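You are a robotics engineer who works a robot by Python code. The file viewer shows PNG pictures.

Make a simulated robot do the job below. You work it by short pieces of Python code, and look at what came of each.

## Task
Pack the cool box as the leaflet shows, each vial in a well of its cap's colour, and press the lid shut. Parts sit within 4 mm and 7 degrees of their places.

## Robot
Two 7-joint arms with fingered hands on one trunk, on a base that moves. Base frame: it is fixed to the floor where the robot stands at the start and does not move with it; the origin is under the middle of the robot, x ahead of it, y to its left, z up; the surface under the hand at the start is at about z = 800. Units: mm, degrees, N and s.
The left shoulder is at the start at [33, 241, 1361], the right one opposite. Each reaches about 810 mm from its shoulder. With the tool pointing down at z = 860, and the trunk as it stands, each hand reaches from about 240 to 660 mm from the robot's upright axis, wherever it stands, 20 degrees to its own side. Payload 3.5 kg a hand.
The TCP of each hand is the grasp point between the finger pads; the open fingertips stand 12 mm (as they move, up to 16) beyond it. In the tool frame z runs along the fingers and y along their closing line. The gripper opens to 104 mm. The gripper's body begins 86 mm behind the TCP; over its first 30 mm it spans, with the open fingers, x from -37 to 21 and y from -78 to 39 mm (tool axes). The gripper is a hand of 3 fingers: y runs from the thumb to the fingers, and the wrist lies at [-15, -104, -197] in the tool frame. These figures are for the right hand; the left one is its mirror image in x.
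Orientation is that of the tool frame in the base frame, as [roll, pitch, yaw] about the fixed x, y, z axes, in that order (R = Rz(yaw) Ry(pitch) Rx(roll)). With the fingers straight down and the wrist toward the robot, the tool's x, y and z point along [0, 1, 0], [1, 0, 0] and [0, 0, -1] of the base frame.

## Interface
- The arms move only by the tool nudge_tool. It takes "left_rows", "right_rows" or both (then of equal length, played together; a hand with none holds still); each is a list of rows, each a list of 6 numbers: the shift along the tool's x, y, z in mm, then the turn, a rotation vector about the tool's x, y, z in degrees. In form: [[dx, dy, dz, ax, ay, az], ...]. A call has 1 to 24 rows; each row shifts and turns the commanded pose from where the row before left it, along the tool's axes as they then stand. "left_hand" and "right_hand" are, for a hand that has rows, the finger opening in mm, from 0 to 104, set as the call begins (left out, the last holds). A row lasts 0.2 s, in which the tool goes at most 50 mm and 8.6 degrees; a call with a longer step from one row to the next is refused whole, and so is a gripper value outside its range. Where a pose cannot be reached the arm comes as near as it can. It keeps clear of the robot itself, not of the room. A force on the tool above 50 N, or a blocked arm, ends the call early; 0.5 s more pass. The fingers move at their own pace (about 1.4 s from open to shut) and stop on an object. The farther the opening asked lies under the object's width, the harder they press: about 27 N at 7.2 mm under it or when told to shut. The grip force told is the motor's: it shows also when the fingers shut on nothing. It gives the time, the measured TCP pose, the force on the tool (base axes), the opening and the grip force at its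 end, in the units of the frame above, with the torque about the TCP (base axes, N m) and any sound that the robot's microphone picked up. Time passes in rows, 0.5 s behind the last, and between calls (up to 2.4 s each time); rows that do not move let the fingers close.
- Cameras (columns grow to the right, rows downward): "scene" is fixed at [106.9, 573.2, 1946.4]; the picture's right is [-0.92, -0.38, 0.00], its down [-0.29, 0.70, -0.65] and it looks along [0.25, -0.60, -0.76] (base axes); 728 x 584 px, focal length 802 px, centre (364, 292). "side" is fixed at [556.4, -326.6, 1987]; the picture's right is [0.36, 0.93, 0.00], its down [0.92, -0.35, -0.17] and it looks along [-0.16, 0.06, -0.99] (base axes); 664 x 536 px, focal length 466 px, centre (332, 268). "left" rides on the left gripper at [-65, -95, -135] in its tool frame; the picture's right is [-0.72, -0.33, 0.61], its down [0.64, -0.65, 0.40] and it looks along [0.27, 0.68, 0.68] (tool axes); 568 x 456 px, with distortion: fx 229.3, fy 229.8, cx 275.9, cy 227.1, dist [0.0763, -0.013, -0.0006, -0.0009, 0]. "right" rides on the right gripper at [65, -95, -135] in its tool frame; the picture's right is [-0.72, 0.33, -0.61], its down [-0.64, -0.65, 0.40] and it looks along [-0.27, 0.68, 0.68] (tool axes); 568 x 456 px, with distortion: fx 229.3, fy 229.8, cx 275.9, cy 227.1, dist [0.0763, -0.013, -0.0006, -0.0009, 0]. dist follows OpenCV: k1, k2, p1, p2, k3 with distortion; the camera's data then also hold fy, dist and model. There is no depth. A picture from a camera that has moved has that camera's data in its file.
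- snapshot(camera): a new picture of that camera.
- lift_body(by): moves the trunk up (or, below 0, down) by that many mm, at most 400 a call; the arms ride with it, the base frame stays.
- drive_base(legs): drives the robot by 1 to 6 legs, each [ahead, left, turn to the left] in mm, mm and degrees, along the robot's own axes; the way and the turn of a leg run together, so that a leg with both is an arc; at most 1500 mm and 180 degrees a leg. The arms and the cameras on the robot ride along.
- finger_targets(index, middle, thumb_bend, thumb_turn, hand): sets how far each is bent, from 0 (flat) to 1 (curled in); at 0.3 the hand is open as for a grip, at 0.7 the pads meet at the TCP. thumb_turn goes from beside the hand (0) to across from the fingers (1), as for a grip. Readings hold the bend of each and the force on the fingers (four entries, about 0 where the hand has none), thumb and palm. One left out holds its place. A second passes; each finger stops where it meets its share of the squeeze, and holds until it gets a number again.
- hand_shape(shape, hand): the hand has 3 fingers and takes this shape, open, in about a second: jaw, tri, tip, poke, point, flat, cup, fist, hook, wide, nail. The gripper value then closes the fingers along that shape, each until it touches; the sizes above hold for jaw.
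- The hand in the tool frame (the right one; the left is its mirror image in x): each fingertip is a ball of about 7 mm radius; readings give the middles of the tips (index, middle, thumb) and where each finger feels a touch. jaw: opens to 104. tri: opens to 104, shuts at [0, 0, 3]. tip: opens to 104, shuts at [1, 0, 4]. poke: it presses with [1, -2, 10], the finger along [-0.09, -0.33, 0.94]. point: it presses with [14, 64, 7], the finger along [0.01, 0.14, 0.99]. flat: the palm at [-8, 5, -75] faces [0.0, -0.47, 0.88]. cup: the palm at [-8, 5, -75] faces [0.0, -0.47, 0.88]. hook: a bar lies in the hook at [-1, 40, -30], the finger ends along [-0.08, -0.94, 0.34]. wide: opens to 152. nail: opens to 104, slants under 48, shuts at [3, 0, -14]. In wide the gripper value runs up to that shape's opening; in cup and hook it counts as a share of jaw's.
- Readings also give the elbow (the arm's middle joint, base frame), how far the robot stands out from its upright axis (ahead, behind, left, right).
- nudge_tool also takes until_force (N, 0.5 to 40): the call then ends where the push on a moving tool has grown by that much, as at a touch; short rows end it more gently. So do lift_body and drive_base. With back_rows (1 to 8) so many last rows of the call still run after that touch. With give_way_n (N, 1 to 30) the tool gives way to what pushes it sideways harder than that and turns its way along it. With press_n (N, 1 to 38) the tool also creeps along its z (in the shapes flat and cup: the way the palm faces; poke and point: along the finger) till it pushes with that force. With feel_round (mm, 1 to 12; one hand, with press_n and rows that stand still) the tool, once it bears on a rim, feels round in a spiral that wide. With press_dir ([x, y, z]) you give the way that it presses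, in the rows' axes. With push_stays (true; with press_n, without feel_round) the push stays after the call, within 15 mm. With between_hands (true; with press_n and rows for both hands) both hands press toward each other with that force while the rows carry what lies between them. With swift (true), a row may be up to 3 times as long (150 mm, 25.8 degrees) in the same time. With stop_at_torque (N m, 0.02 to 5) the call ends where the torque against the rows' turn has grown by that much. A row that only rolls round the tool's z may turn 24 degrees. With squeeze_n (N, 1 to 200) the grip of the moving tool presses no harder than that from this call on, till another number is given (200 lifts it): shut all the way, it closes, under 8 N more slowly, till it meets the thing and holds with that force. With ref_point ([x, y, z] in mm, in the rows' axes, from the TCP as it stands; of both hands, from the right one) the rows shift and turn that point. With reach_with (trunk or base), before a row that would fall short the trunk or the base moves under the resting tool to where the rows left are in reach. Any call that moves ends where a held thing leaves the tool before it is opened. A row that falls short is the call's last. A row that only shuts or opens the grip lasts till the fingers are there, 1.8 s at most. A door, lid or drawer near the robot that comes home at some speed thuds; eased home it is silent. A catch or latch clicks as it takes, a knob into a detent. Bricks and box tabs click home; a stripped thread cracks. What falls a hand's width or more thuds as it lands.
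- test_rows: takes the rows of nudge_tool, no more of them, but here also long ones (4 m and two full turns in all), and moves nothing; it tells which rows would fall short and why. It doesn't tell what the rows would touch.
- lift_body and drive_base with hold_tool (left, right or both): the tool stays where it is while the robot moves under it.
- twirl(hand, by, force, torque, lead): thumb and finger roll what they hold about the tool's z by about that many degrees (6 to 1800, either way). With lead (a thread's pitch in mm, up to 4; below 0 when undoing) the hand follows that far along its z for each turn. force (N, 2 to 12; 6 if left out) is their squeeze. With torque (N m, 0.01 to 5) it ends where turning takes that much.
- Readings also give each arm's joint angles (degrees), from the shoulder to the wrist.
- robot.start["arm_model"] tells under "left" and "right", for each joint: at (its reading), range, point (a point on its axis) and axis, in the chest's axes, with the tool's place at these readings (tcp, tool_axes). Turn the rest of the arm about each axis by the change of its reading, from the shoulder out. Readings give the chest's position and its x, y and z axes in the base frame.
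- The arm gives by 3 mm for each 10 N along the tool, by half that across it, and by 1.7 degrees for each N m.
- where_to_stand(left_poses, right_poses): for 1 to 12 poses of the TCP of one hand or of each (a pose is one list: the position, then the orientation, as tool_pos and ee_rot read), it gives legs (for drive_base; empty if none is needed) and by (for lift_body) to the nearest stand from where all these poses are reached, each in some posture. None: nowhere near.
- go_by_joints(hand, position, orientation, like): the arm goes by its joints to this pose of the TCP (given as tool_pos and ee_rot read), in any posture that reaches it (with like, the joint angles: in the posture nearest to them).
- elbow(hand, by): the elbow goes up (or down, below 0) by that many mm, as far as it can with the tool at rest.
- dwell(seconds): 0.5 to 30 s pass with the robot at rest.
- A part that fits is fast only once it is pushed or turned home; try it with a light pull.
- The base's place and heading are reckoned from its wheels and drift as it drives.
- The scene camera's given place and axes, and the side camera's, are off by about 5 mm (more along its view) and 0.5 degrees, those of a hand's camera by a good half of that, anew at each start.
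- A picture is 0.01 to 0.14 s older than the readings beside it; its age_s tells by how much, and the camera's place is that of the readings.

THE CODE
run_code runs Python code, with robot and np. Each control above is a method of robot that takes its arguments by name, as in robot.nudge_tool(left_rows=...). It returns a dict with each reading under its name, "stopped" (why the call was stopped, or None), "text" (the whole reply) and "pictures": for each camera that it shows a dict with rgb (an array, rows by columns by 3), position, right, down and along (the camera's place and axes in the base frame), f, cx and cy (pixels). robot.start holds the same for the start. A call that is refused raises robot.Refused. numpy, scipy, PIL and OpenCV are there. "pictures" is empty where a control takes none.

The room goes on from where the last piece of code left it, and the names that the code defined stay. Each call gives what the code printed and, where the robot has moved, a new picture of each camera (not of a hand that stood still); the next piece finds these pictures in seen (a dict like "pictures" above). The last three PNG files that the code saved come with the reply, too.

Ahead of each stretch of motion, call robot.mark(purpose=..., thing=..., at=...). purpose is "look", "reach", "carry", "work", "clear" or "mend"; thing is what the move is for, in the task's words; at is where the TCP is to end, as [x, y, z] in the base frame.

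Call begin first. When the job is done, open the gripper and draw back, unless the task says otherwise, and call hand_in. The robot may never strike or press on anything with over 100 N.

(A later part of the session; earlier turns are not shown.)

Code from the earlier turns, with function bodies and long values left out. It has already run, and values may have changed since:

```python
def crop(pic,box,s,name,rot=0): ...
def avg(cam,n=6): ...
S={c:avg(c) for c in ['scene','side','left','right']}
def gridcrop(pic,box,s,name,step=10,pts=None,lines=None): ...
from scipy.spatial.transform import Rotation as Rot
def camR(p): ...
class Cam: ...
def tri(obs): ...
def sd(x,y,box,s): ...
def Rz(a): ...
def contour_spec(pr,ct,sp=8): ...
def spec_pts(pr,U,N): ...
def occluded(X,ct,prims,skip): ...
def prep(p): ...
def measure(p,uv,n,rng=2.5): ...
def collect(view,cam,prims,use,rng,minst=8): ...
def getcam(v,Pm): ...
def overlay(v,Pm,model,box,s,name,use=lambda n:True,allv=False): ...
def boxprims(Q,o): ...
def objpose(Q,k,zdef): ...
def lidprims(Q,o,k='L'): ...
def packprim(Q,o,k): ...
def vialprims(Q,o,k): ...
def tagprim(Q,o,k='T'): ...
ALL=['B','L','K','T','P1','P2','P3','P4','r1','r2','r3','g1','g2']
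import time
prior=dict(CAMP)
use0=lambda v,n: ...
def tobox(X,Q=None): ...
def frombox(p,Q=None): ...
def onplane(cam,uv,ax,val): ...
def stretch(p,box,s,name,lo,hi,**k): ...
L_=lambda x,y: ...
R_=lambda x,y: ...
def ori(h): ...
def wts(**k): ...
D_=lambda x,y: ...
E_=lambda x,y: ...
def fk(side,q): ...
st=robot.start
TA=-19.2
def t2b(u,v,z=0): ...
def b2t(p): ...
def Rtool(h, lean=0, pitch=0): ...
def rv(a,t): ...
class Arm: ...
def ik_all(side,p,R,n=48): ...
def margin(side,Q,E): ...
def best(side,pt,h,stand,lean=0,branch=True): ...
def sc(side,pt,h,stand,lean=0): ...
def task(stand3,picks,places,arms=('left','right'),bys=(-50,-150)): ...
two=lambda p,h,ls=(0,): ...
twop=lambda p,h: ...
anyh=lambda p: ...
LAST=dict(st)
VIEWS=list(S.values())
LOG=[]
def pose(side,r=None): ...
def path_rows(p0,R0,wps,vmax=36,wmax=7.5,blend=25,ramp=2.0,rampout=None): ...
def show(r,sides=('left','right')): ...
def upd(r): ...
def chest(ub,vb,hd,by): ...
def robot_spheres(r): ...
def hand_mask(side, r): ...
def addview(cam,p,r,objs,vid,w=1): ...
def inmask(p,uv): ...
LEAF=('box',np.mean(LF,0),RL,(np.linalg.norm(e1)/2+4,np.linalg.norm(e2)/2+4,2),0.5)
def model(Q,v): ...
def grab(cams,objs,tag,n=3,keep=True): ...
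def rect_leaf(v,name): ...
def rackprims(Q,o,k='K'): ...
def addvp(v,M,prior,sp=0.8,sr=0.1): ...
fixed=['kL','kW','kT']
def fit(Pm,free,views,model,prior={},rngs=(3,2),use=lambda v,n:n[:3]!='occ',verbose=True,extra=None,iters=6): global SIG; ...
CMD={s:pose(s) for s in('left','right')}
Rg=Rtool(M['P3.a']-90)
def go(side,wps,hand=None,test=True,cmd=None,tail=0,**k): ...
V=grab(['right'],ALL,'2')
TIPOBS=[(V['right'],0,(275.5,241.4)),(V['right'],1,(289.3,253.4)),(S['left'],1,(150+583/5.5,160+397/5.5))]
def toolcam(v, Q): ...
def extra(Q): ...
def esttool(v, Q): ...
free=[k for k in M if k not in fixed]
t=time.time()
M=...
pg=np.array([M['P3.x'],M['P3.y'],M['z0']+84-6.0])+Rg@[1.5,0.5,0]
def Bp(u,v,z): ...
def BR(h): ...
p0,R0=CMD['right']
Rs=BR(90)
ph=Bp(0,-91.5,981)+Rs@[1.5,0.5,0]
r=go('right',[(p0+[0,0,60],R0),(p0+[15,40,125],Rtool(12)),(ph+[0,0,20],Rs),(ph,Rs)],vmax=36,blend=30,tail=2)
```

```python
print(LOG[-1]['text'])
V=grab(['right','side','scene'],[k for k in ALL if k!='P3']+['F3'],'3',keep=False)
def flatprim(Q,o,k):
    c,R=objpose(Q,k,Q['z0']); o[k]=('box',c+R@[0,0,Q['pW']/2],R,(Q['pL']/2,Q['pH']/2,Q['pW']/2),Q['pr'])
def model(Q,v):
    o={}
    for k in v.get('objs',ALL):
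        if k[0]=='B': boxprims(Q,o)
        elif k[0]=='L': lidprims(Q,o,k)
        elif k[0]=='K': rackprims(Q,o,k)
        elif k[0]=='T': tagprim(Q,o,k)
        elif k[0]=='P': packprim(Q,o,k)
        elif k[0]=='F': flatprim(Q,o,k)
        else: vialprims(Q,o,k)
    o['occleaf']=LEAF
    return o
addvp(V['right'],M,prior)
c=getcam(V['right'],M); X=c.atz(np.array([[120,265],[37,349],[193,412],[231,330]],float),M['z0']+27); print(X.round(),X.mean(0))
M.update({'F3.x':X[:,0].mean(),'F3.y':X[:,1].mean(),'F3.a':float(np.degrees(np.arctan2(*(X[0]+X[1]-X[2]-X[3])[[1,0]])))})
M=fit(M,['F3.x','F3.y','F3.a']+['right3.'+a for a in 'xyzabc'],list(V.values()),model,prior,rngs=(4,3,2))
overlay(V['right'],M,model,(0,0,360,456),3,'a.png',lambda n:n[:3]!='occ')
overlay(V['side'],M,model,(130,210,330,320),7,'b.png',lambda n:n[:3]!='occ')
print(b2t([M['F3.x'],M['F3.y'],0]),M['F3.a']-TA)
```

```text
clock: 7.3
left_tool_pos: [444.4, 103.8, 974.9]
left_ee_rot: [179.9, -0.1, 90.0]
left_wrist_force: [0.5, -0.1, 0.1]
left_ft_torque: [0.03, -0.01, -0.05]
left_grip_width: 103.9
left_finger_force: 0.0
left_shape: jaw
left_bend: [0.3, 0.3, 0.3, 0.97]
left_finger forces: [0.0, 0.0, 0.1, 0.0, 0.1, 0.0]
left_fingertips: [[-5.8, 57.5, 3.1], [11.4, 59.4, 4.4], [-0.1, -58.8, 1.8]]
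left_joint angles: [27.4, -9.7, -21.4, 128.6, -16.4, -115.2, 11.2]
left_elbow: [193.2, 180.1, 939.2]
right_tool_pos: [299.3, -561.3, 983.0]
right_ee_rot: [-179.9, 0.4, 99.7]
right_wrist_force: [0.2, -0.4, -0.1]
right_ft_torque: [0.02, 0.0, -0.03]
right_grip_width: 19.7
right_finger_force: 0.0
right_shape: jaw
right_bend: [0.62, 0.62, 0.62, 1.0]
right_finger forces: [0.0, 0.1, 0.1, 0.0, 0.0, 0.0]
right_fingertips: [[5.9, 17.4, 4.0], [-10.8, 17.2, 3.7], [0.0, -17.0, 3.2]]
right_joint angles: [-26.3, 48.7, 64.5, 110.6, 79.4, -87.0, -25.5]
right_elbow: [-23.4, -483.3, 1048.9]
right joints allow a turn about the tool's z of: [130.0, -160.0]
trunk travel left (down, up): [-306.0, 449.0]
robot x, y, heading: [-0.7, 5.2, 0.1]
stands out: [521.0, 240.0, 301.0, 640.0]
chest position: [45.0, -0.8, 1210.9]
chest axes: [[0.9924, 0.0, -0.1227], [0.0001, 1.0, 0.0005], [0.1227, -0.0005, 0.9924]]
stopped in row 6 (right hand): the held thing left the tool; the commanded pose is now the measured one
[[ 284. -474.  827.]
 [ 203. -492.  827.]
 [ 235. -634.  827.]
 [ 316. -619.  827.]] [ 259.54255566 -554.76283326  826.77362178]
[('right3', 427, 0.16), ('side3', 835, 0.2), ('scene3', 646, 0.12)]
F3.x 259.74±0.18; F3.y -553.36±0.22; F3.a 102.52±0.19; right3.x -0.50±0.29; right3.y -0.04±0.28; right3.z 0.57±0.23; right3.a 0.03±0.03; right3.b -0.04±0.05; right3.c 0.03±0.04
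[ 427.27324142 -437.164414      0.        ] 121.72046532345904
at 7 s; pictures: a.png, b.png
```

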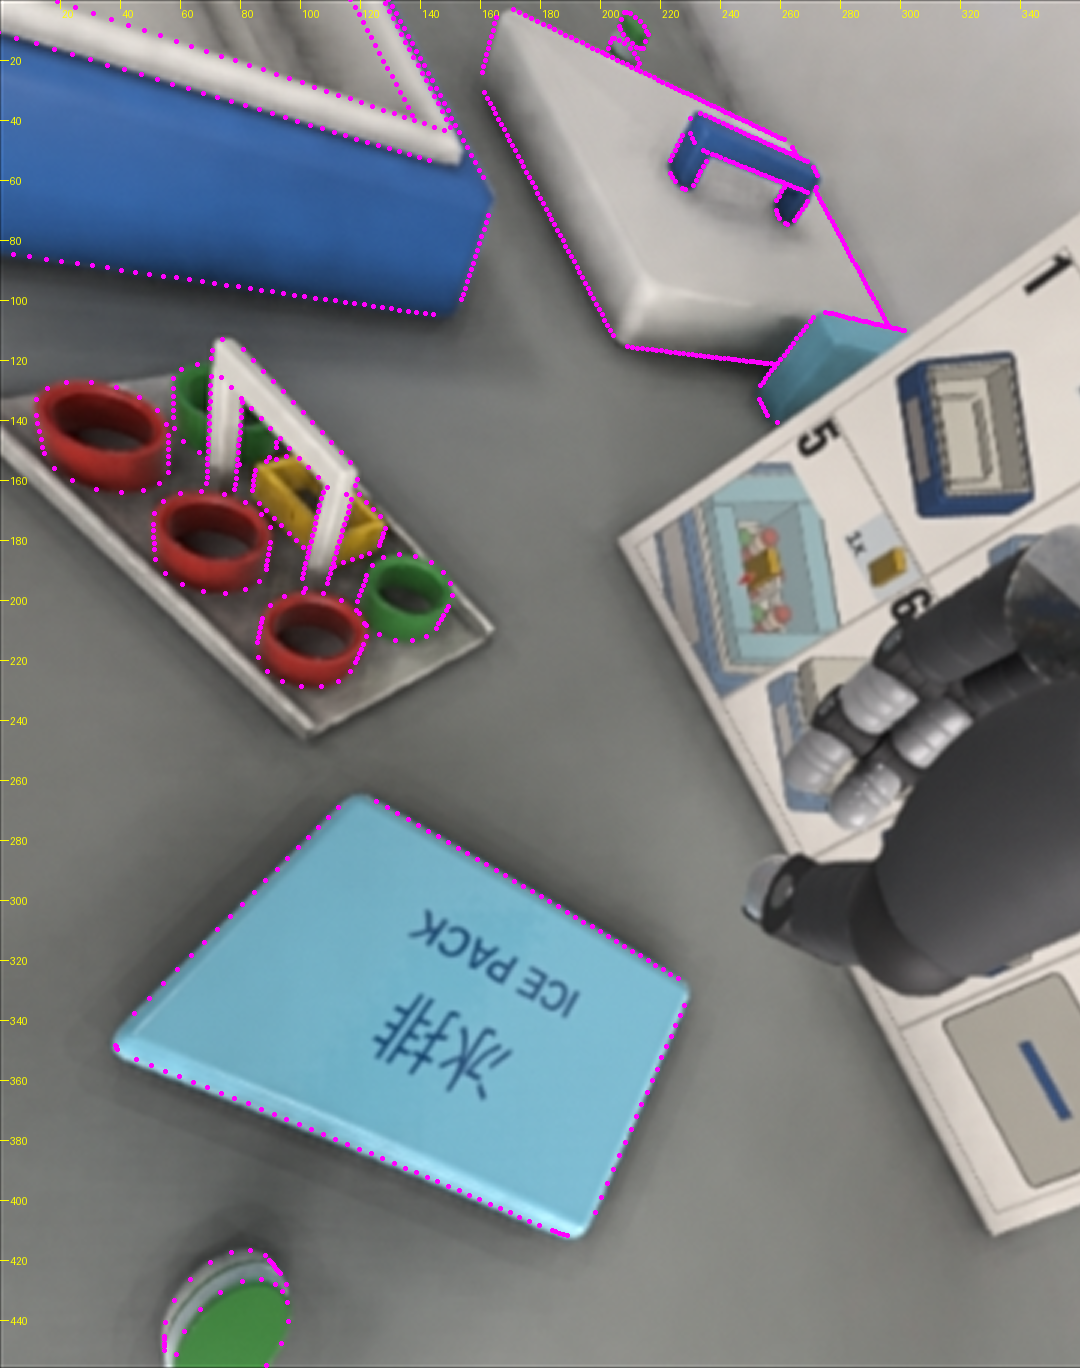

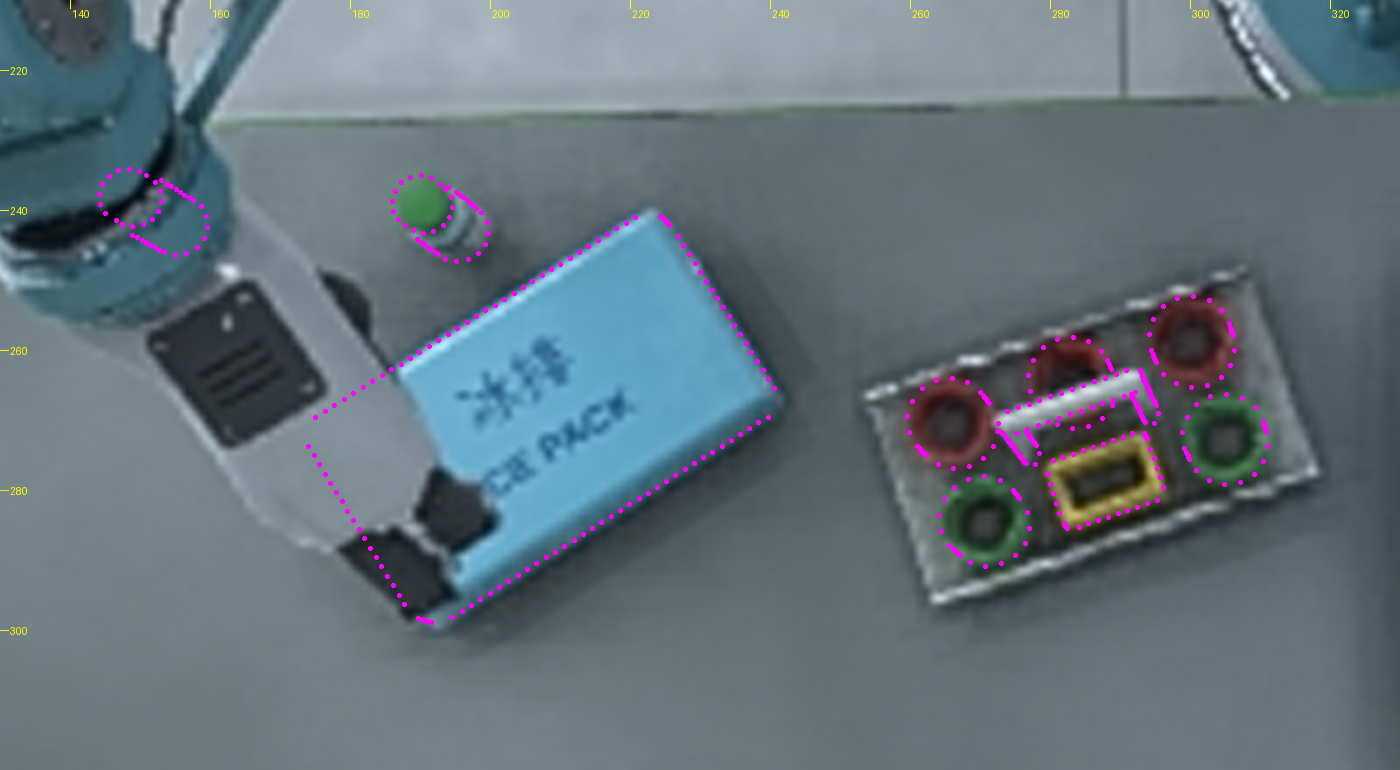

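```python
tc=toolcam(VIEWS[-1],M)
def atx(uv,x,tc=tc):
    d=tc.ray(np.array(uv,float)); return (tc.t+d*(x-tc.t[0])/d[0]).round(1)
print('open52 thumb IP',[atx((251.5,321),x) for x in(7,9,11)])
print('open52 DIP',[atx((283,224),x) for x in(12,15,18)],'PIP',[atx((303,203),x) for x in(15,18,21)])
gridcrop(V['right'],(230,170,400,350),7,'a.png')
gridcrop(V['scene'],(470,80,590,180),11,'b.png')
gridcrop(S['scene'],(480,60,600,165),11,'c.png')
```

```text
open52 thumb IP [array([  7. , -42.7, -16. ]), array([  9. , -44.4, -20. ]), array([ 11. , -46.1, -23.9])]
open52 DIP [array([12. , 40.4, -9.4]), array([ 15. ,  33. , -16.3]), array([ 18. ,  25.6, -23.2])] PIP [array([ 15. ,  46.8, -33.9]), array([ 18. ,  38.6, -39.7]), array([ 21. ,  30.4, -45.6])]
at 7 s; pictures: a.png, b.png, c.png
```

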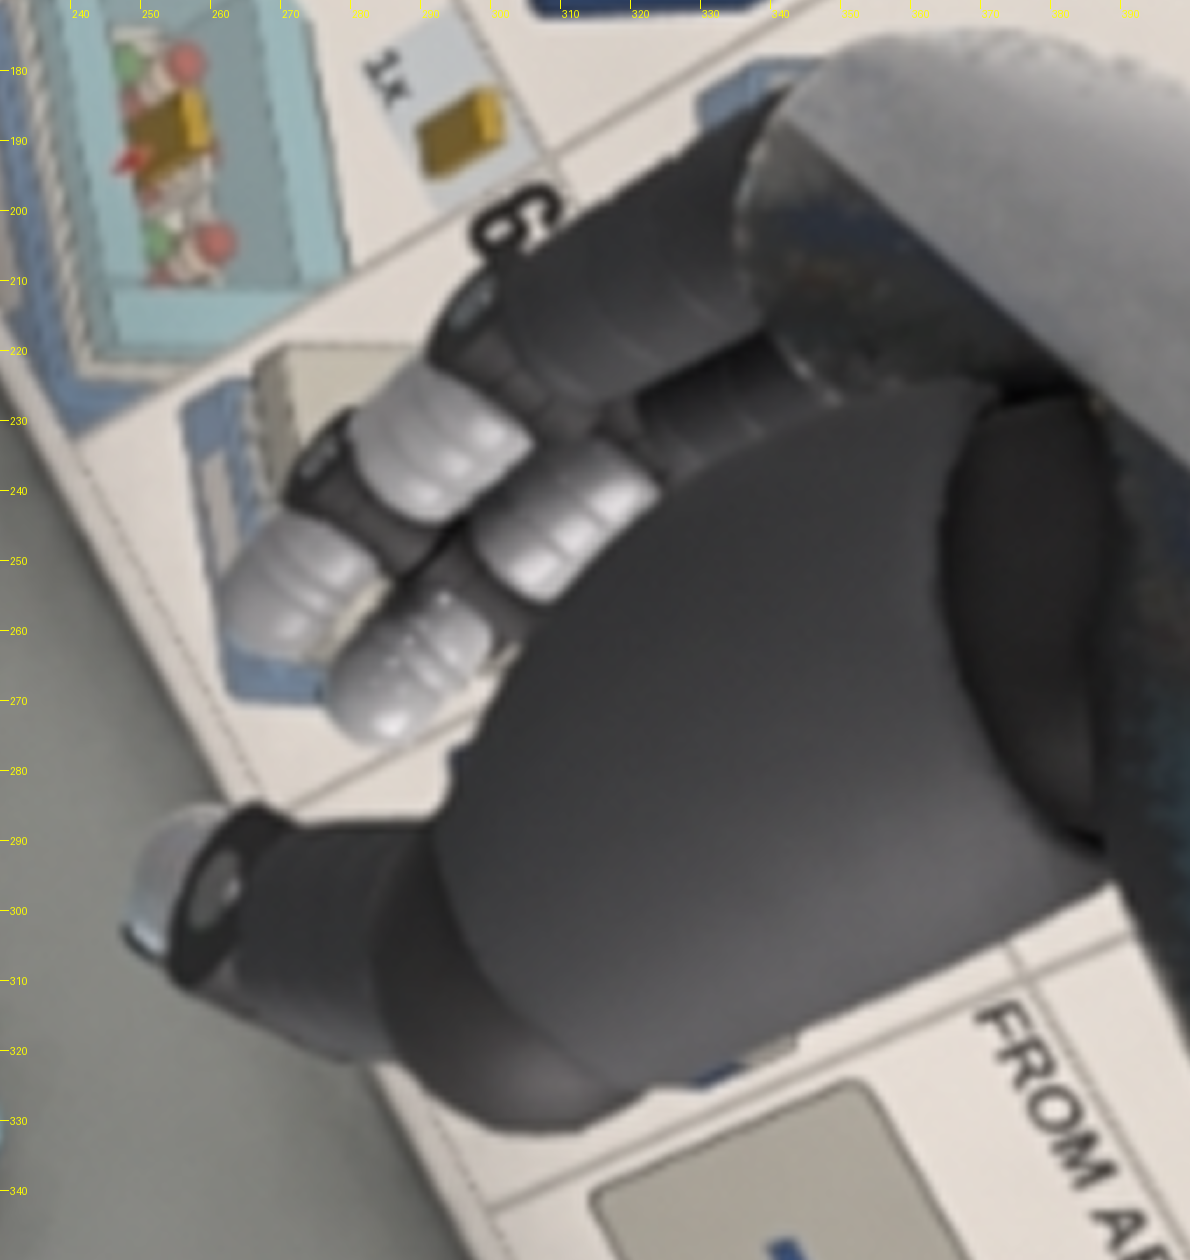

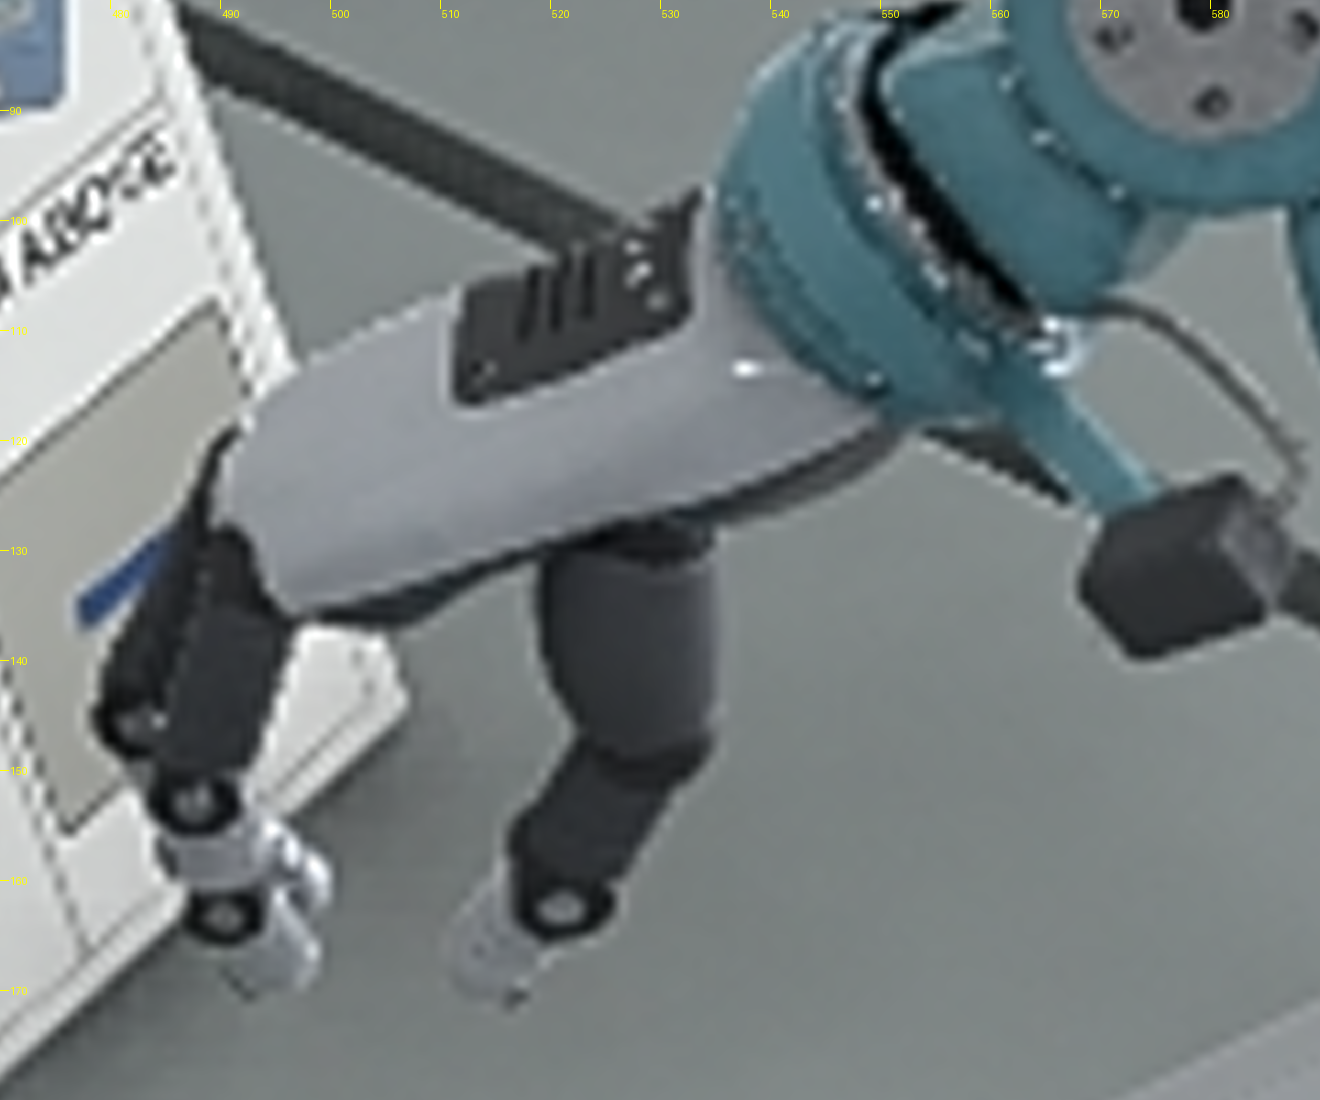

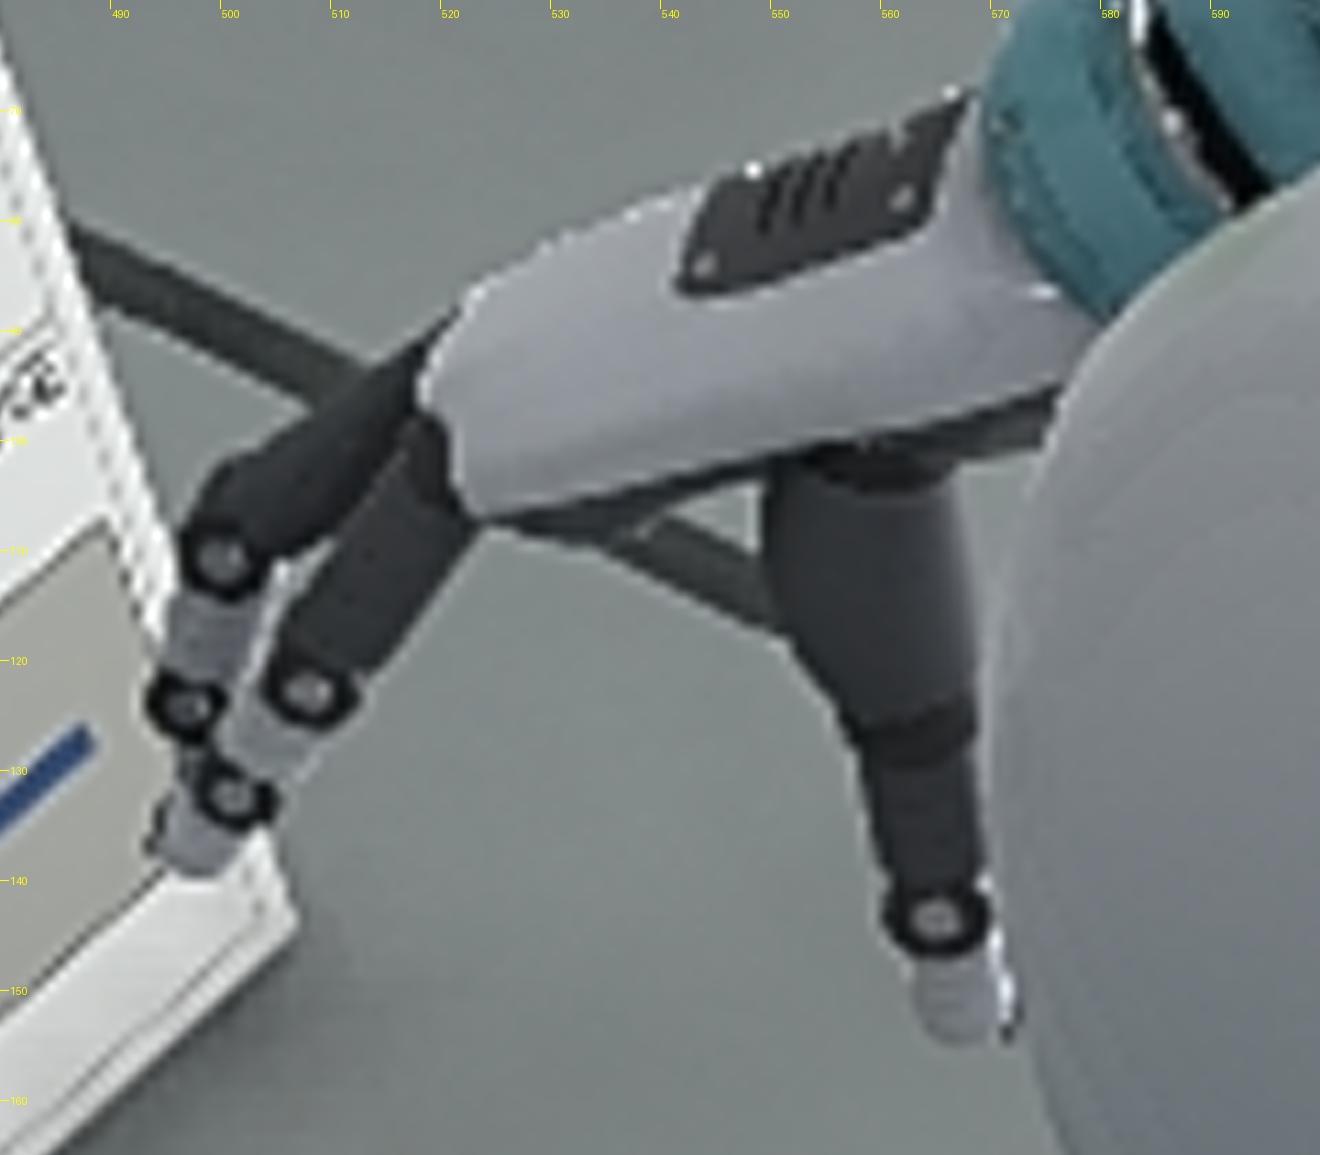

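```python
tp,tR=esttool(V['right'],M); cs=getcam(V['scene'],M); cr=getcam(V['right'],M)
T_=lambda X:((X-tp)@tR).round(1)
for nm,a,b in [('iPIP',(195,803),(470,303)),('iDIP',(225,915),(320,456)),('tIP',(563,907),(213,887))]:
    print(nm,T_(tri([(cs,sd(*a,(470,80),11)),(cr,sd(*b,(230,170),7))])))
def satx(a,x):
    d=cs.ray(np.array(sd(*a,(470,80),11)))@tR; o=(cs.t-tp)@tR; return (o+d*(x-o[0])/d[0]).round(1)
print('mPIP',[satx((140,722),x) for x in(-6,-3,0)])
print('tMCP',[satx((648,752),x) for x in(0,3)],'tbase',satx((625,545),0))
print('itip',satx((282,955),6),'ttip',satx((488,965),0))
print(tp,[cs.proj(tp+tR@np.array(t)) for t in LAST['right_fingertips']])
```

```text
iPIP [ 15.9  33.2 -33.6]
iDIP [13.4 25.7 -9.2]
tIP [  8.1 -28.  -16.6]
mPIP [array([ -6. ,  44.6, -30.6]), array([ -3. ,  44.5, -33.1]), array([  0. ,  44.4, -35.5])]
tMCP [array([  0. , -36.7, -44.1]), array([  3. , -36.6, -46.5])] tbase [  0.  -26.9 -84.2]
itip [ 6.  15.6  3.7] ttip [  0.  -17.9   4.6]
[ 300.40064338 -561.80809435  982.28083702] [array([494.65323721, 166.7529125 ]), array([495.86244529, 160.71968134]), array([513.97547089, 167.05935589])]
at 7 s; pictures: none, as the robot has not moved
```

```python
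VIEWS+= [V['right'],V['side']]
REST=[k for k in ALL if k!='P3']+['F3']
CMD['right']=esttool(V['right'],M)
CMD['left']=esttool([v for v in VIEWS if v['id']=='left1'][0],M)
Rg=Rtool(M['P1.a']+90); pg=np.array([M['P1.x'],M['P1.y'],M['z0']+84-19.5])+Rg@[-1.5,0,0]
robot.mark(purpose='reach',thing='ice pack',at=pg.round().tolist())
r=go('left',[(pg+[-10,-4,75],Rtool(60)),(pg+[0,0,40],Rg),(pg,Rg)],hand=54,vmax=28,blend=18)
V=grab(['left'],REST,'4'); addvp(V['left'],M,prior)
free=[k for k in M if k not in fixed]
M=fit(M,free,VIEWS,model,prior,rngs=(3,2),extra=extra,verbose=lambda k:k[:5] in('left.','right.'[:5],'left4') and k[5] not in '0123' or k in('z0','pH','P1.x','P1.y','P1.a','B.x','B.y','rH'))
p,R=esttool(V['left'],M); print(p,pg,Rot.from_matrix(R@Rg.T).as_rotvec(degrees=True))
tips=p+np.array(LAST['left_fingertips'])@R.T
overlay(V['left'],M,model,(150,0,568,440),3,'a.png',lambda n:n[:3]!='occ')
gridcrop(V['left'],(210,190,350,350),8,'b.png',pts=getcam(V['left'],M).proj(tips))
```

```text
left pos [559.8, 145.1, 862.1] rot [179.9, -0.1, 159.5] F [0.0, 0.6, -1.0] T [-0.02, 0.0, 0.02] w 52.8 gf 0.0
   tips [[-5.9, 33.9, 4.1], [11.4, 33.8, 3.8], [0.6, -34.4, 2.7]] ff [0.1, 0.1, 0.0, 0.0, 0.0, 0.0] q [46.5, -7.7, -28.3, 70.9, -26.8, -111.4, 86.4]
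  | left joints allow a turn about the tool's z of: [190.0, -40.0]
   err [ 0.6  0.4 -2.2] [ 0.13  0.06 -0.06] rows 13 t 10.3
[('scene0', 711, 0.13), ('side0', 880, 0.16), ('left0', 434, 0.1), ('right0', 491, 0.16), ('left1', 323, 0.1), ('right1', 296, 0.14), ('scene1', 621, 0.13), ('right2', 184, 0.1), ('right3', 406, 0.15), ('side3', 830, 0.17), ('left4', 105, 0.14)]
left.x -0.02±0.68; left.y -1.69±0.58; left.z -3.46±0.84; left.a -0.18±0.09; left.b -0.10±0.09; left.c -0.07±0.09; right.x -0.96±0.57; right.y -1.40±0.55; right.z 2.41±1.13; right.a -0.06±0.07; right.b 0.10±0.08; right.c -0.17±0.08; z0 800.50±1.03; pH 84.46±0.32; P1.x 556.68±0.75; P1.y 144.27±0.73; P1.a -20.42±0.13; B.x 445.52±0.68; B.y -136.44±0.53; rH 87.06±0.60; left4.x 0.19±0.65; left4.y -0.42±0.63; left4.z 0.05±0.63; left4.a 0.01±0.09; left4.b -0.02±0.09; left4.c 0.03±0.08
[559.00180755 143.74422786 863.20049608] [559.20022504 144.6562773  864.27362178] [ 0.11884557  0.09753396 -0.11241586]
at 10 s; pictures: scene, left, side, a.png, b.png
```

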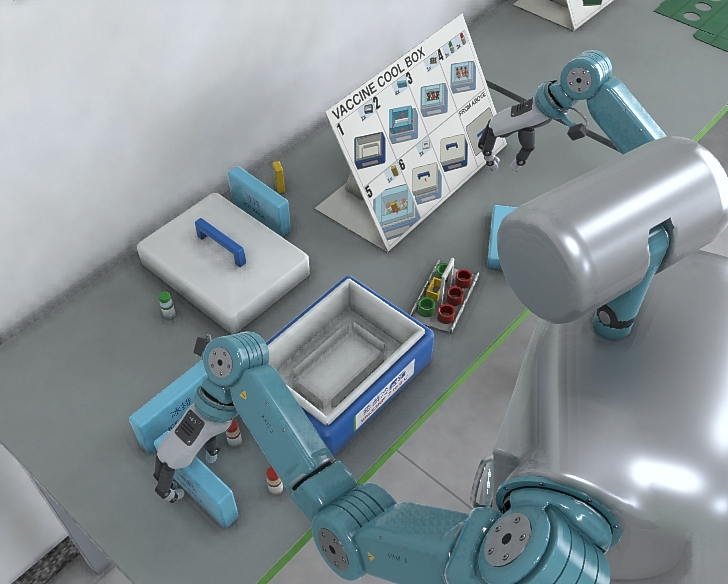

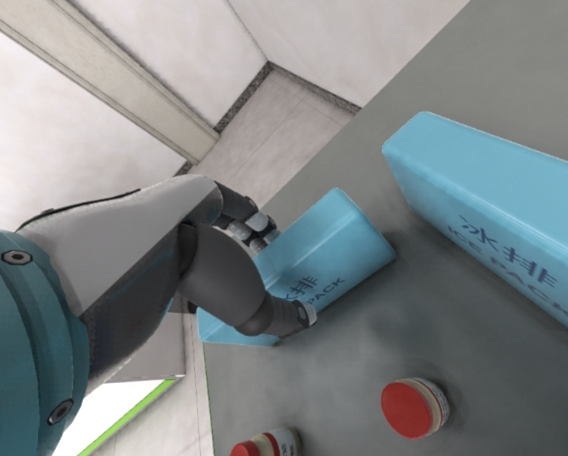

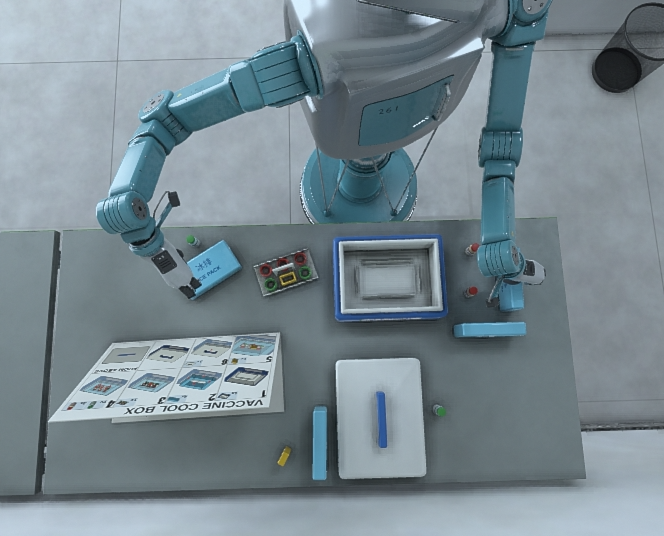

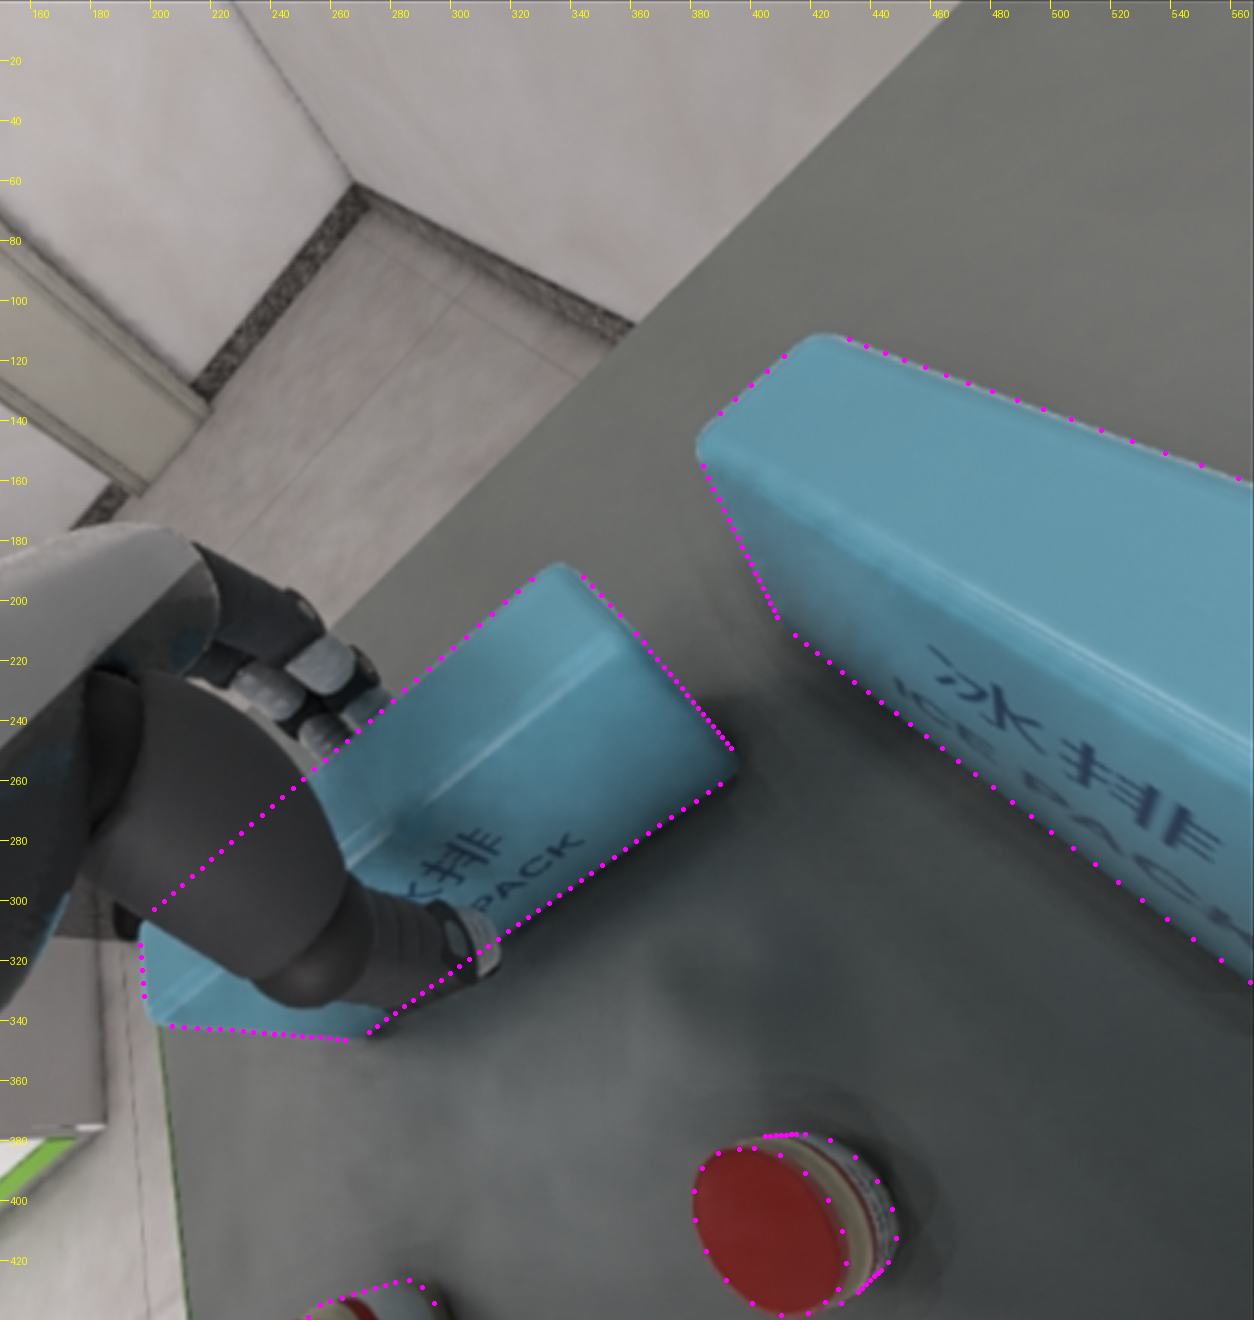

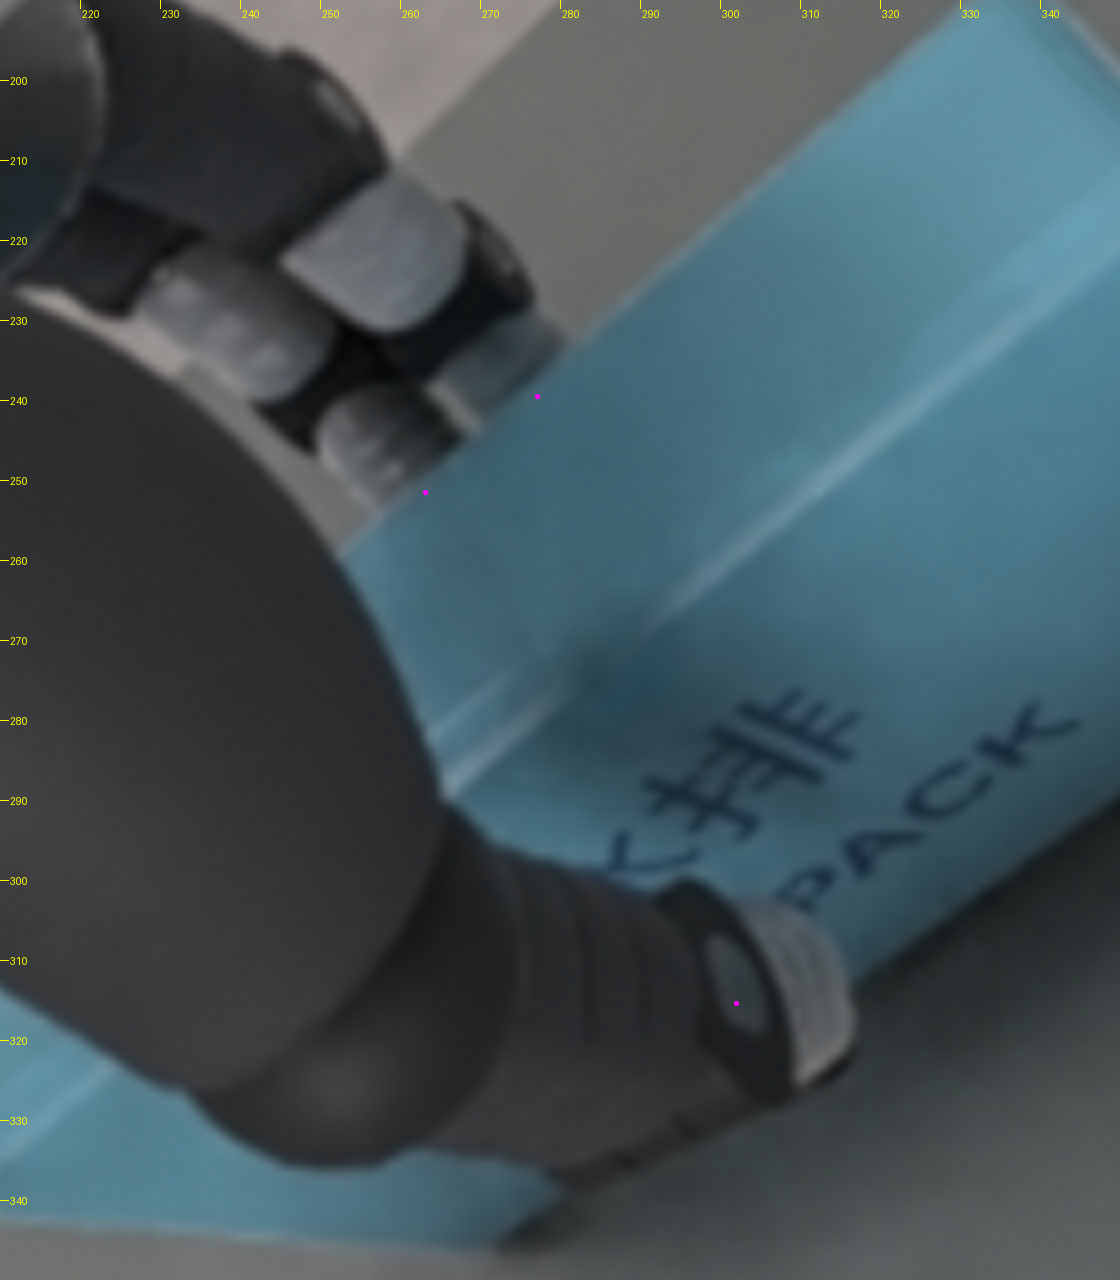

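```python
CMD['left']=esttool(V['left'],M)
HELD={}
def setpose(Q,k,c,R):
    a=np.degrees(np.arctan2(R[1,0],R[0,0])); w=Rot.from_matrix(Rz(-a)@R).as_rotvec(degrees=True)
    Q.update({k+'.x':c[0],k+'.y':c[1],k+'.z':c[2],k+'.a':a+w[2],k+'.rx':w[0],k+'.ry':w[1]})
def hold(side,k,tool=None):
    tp,tR=tool or CMD[side]; c,R=objpose(M,k,M['z0']); HELD[side]=(tR.T@(c-tp),tR.T@R,k[0])
NV=[10]
def look(side,objs,cams=None,n=2,ov=None,pri=(3,3),rngs=(4,3,2),keep=False,quiet=False,free_extra=[],ovs=2.4):
    """fit hand-camera pose (and held thing's pose); returns tool pose"""
    global M,V
    NV[0]+=1; tag=str(NV[0]); objs=list(objs); fr=[]; pr=dict(prior); Q=dict(M)
    if side in HELD:
        tp,tR=pose_f(side); hc,hR,kind=HELD[side]; hk=kind+'h'+tag; setpose(Q,hk,tp+tR@hc,tR@hR); objs.append(hk)
        for a in('x','y','z','a','rx','ry'): fr.append(hk+'.'+a); pr[hk+'.'+a]=(Q[hk+'.'+a],pri[0] if a in('x','y','z') else pri[1])
    V=grab([side]+list(cams or []),objs,tag,n,keep=False); v=V[side]
    if FRAME: v['frame']=FRAME
    addvp(v,Q,pr,0.8,0.12); fr+=[v['id']+'.'+a for a in 'xyzabc']+list(free_extra)
    Q=fit(Q,fr,list(V.values()),model,pr,rngs=rngs,verbose=(lambda k:k in free_extra) if not quiet else False)
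    M=Q; addvp(v,M,prior,0.8,0.12)
    tp,tR=esttool(v,M)
    if keep: VIEWS.append(v)
    if side in HELD:
        c,R=objpose(M,hk,0); HELD[side]=(tR.T@(c-tp),tR.T@R,kind)
        print('held in tool',HELD[side][0].round(1),'box frame',tobox(c).round(1),'yaw %.2f tilt %.2f %.2f'%(M[hk+'.a']-M['B.a'],M[hk+'.rx'],M[hk+'.ry']),'sig',[round(SIG[hk+'.'+a],2) for a in('x','y','z','a','rx','ry')])
    if not quiet: print('tool',tp.round(1),'box',tobox(tp).round(1),'vs cmd',(tp-CMD[side][0]).round(1),Rot.from_matrix(tR@CMD[side][1].T).as_rotvec(degrees=True).round(2),'vs reading',(tp-pose_f(side)[0]).round(1))
    if ov: overlay(v,M,model,ov if isinstance(ov,tuple) else (0,0,568,456),ovs,'a.png',lambda n:n[:3]!='occ')
    return tp,tR
FRAME=None
def pose_f(side,r=None): return pose(side,r)
pg=np.array([M['P1.x'],M['P1.y'],CMD['left'][0][2]])+Rg@[-1.5,0.3,0]
r=go('left',[(pg,Rg)],hand=0,tail=4); print(r.get('left_touch'))
hold('left','P1'); print(HELD['left'][0]); REST.remove('P1')
look('left',REST)
robot.mark(purpose='carry',thing='ice pack',at=Bp(-61,0,890).round().tolist())
r=go('left',[(pg+[0,0,9],Rg)],vmax=5,ramp=0,tail=2); print(r.get('left_touch'),r.get('left_mean force'))
look('left',REST,ov=True)
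```

```text
left pos [560.0, 145.2, 862.4] rot [-180.0, -0.1, 159.5] F [0.6, 0.7, 1.0] T [-0.02, -0.01, 0.03] w 24.3 gf 27.4
   tips [[-6.2, 17.5, 4.3], [10.5, 18.5, 3.2], [-0.4, -22.4, 3.0]] ff [7.4, 2.6, 0.0, 0.1, 9.5, 0.0] q [46.9, -6.9, -29.6, 71.1, -25.0, -111.9, 87.3]
  | left joints allow a turn about the tool's z of: [190.0, -40.0]
   err [ 1.8  1.2 -0.8] [ 0.03  0.09 -0.06] rows 5 t 11.8
[[-5.8, 13.3, 4.0], [11.5, 14.0, 3.7], [0.1, -16.2, 2.5]]
[ 1.5        -0.3        62.70518737]
[('left11', 114, 0.09)]

held in tool [ 2.2 -0.4 63.4] box frame [ 13.4 301.8 800.1] yaw -1.33 tilt 0.55 -0.22 sig [np.float64(0.31), np.float64(0.45), np.float64(0.93), np.float64(0.38), np.float64(0.35), np.float64(0.31)]
tool [559.2 143.9 863.5] box [ 15.8 302.1 863.5] vs cmd [ 1.  -0.1  0.3] [ 0.05  0.09 -0.16] vs reading [-0.8 -1.3  1.1]
left pos [559.8, 144.3, 870.8] rot [-179.7, 0.3, 160.0] F [0.1, -0.6, -3.2] T [0.01, 0.0, 0.01] w 21.1 gf 26.7
   tips [[-5.0, 18.2, 4.6], [10.5, 18.5, 3.2], [0.2, -20.0, 3.3]] ff [17.1, 8.3, 0.0, 0.0, 25.4, 0.0] q [48.2, -5.3, -31.8, 72.4, -21.7, -114.1, 88.9]
  | left joints allow a turn about the tool's z of: [190.0, -50.0]
   err [ 1.6  0.3 -1.4] [-0.39 -0.18  0.44] rows 4 t 12.8
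[[-5.8, 14.5, 4.5], [10.8, 14.3, 4.0], [0.7, -16.9, 2.9]] [0.25, 0.41, -3.57]
[('left12', 115, 0.16)]

held in tool [ 2.2 -0.2 63.6] box frame [ 13.2 300.8 808.2] yaw -0.47 tilt -0.76 -0.51 sig [np.float64(0.32), np.float64(0.46), np.float64(1.05), np.float64(0.41), np.float64(0.53), np.float64(0.35)]
tool [558.6 143.4 871.8] box [ 15.3 301.4 871.8] vs cmd [ 0.4 -0.6 -0.4] [-0.38  0.03  0.36] vs reading [-1.2 -0.9  1. ]
at 13 s; pictures: scene, left, side, a.png
```

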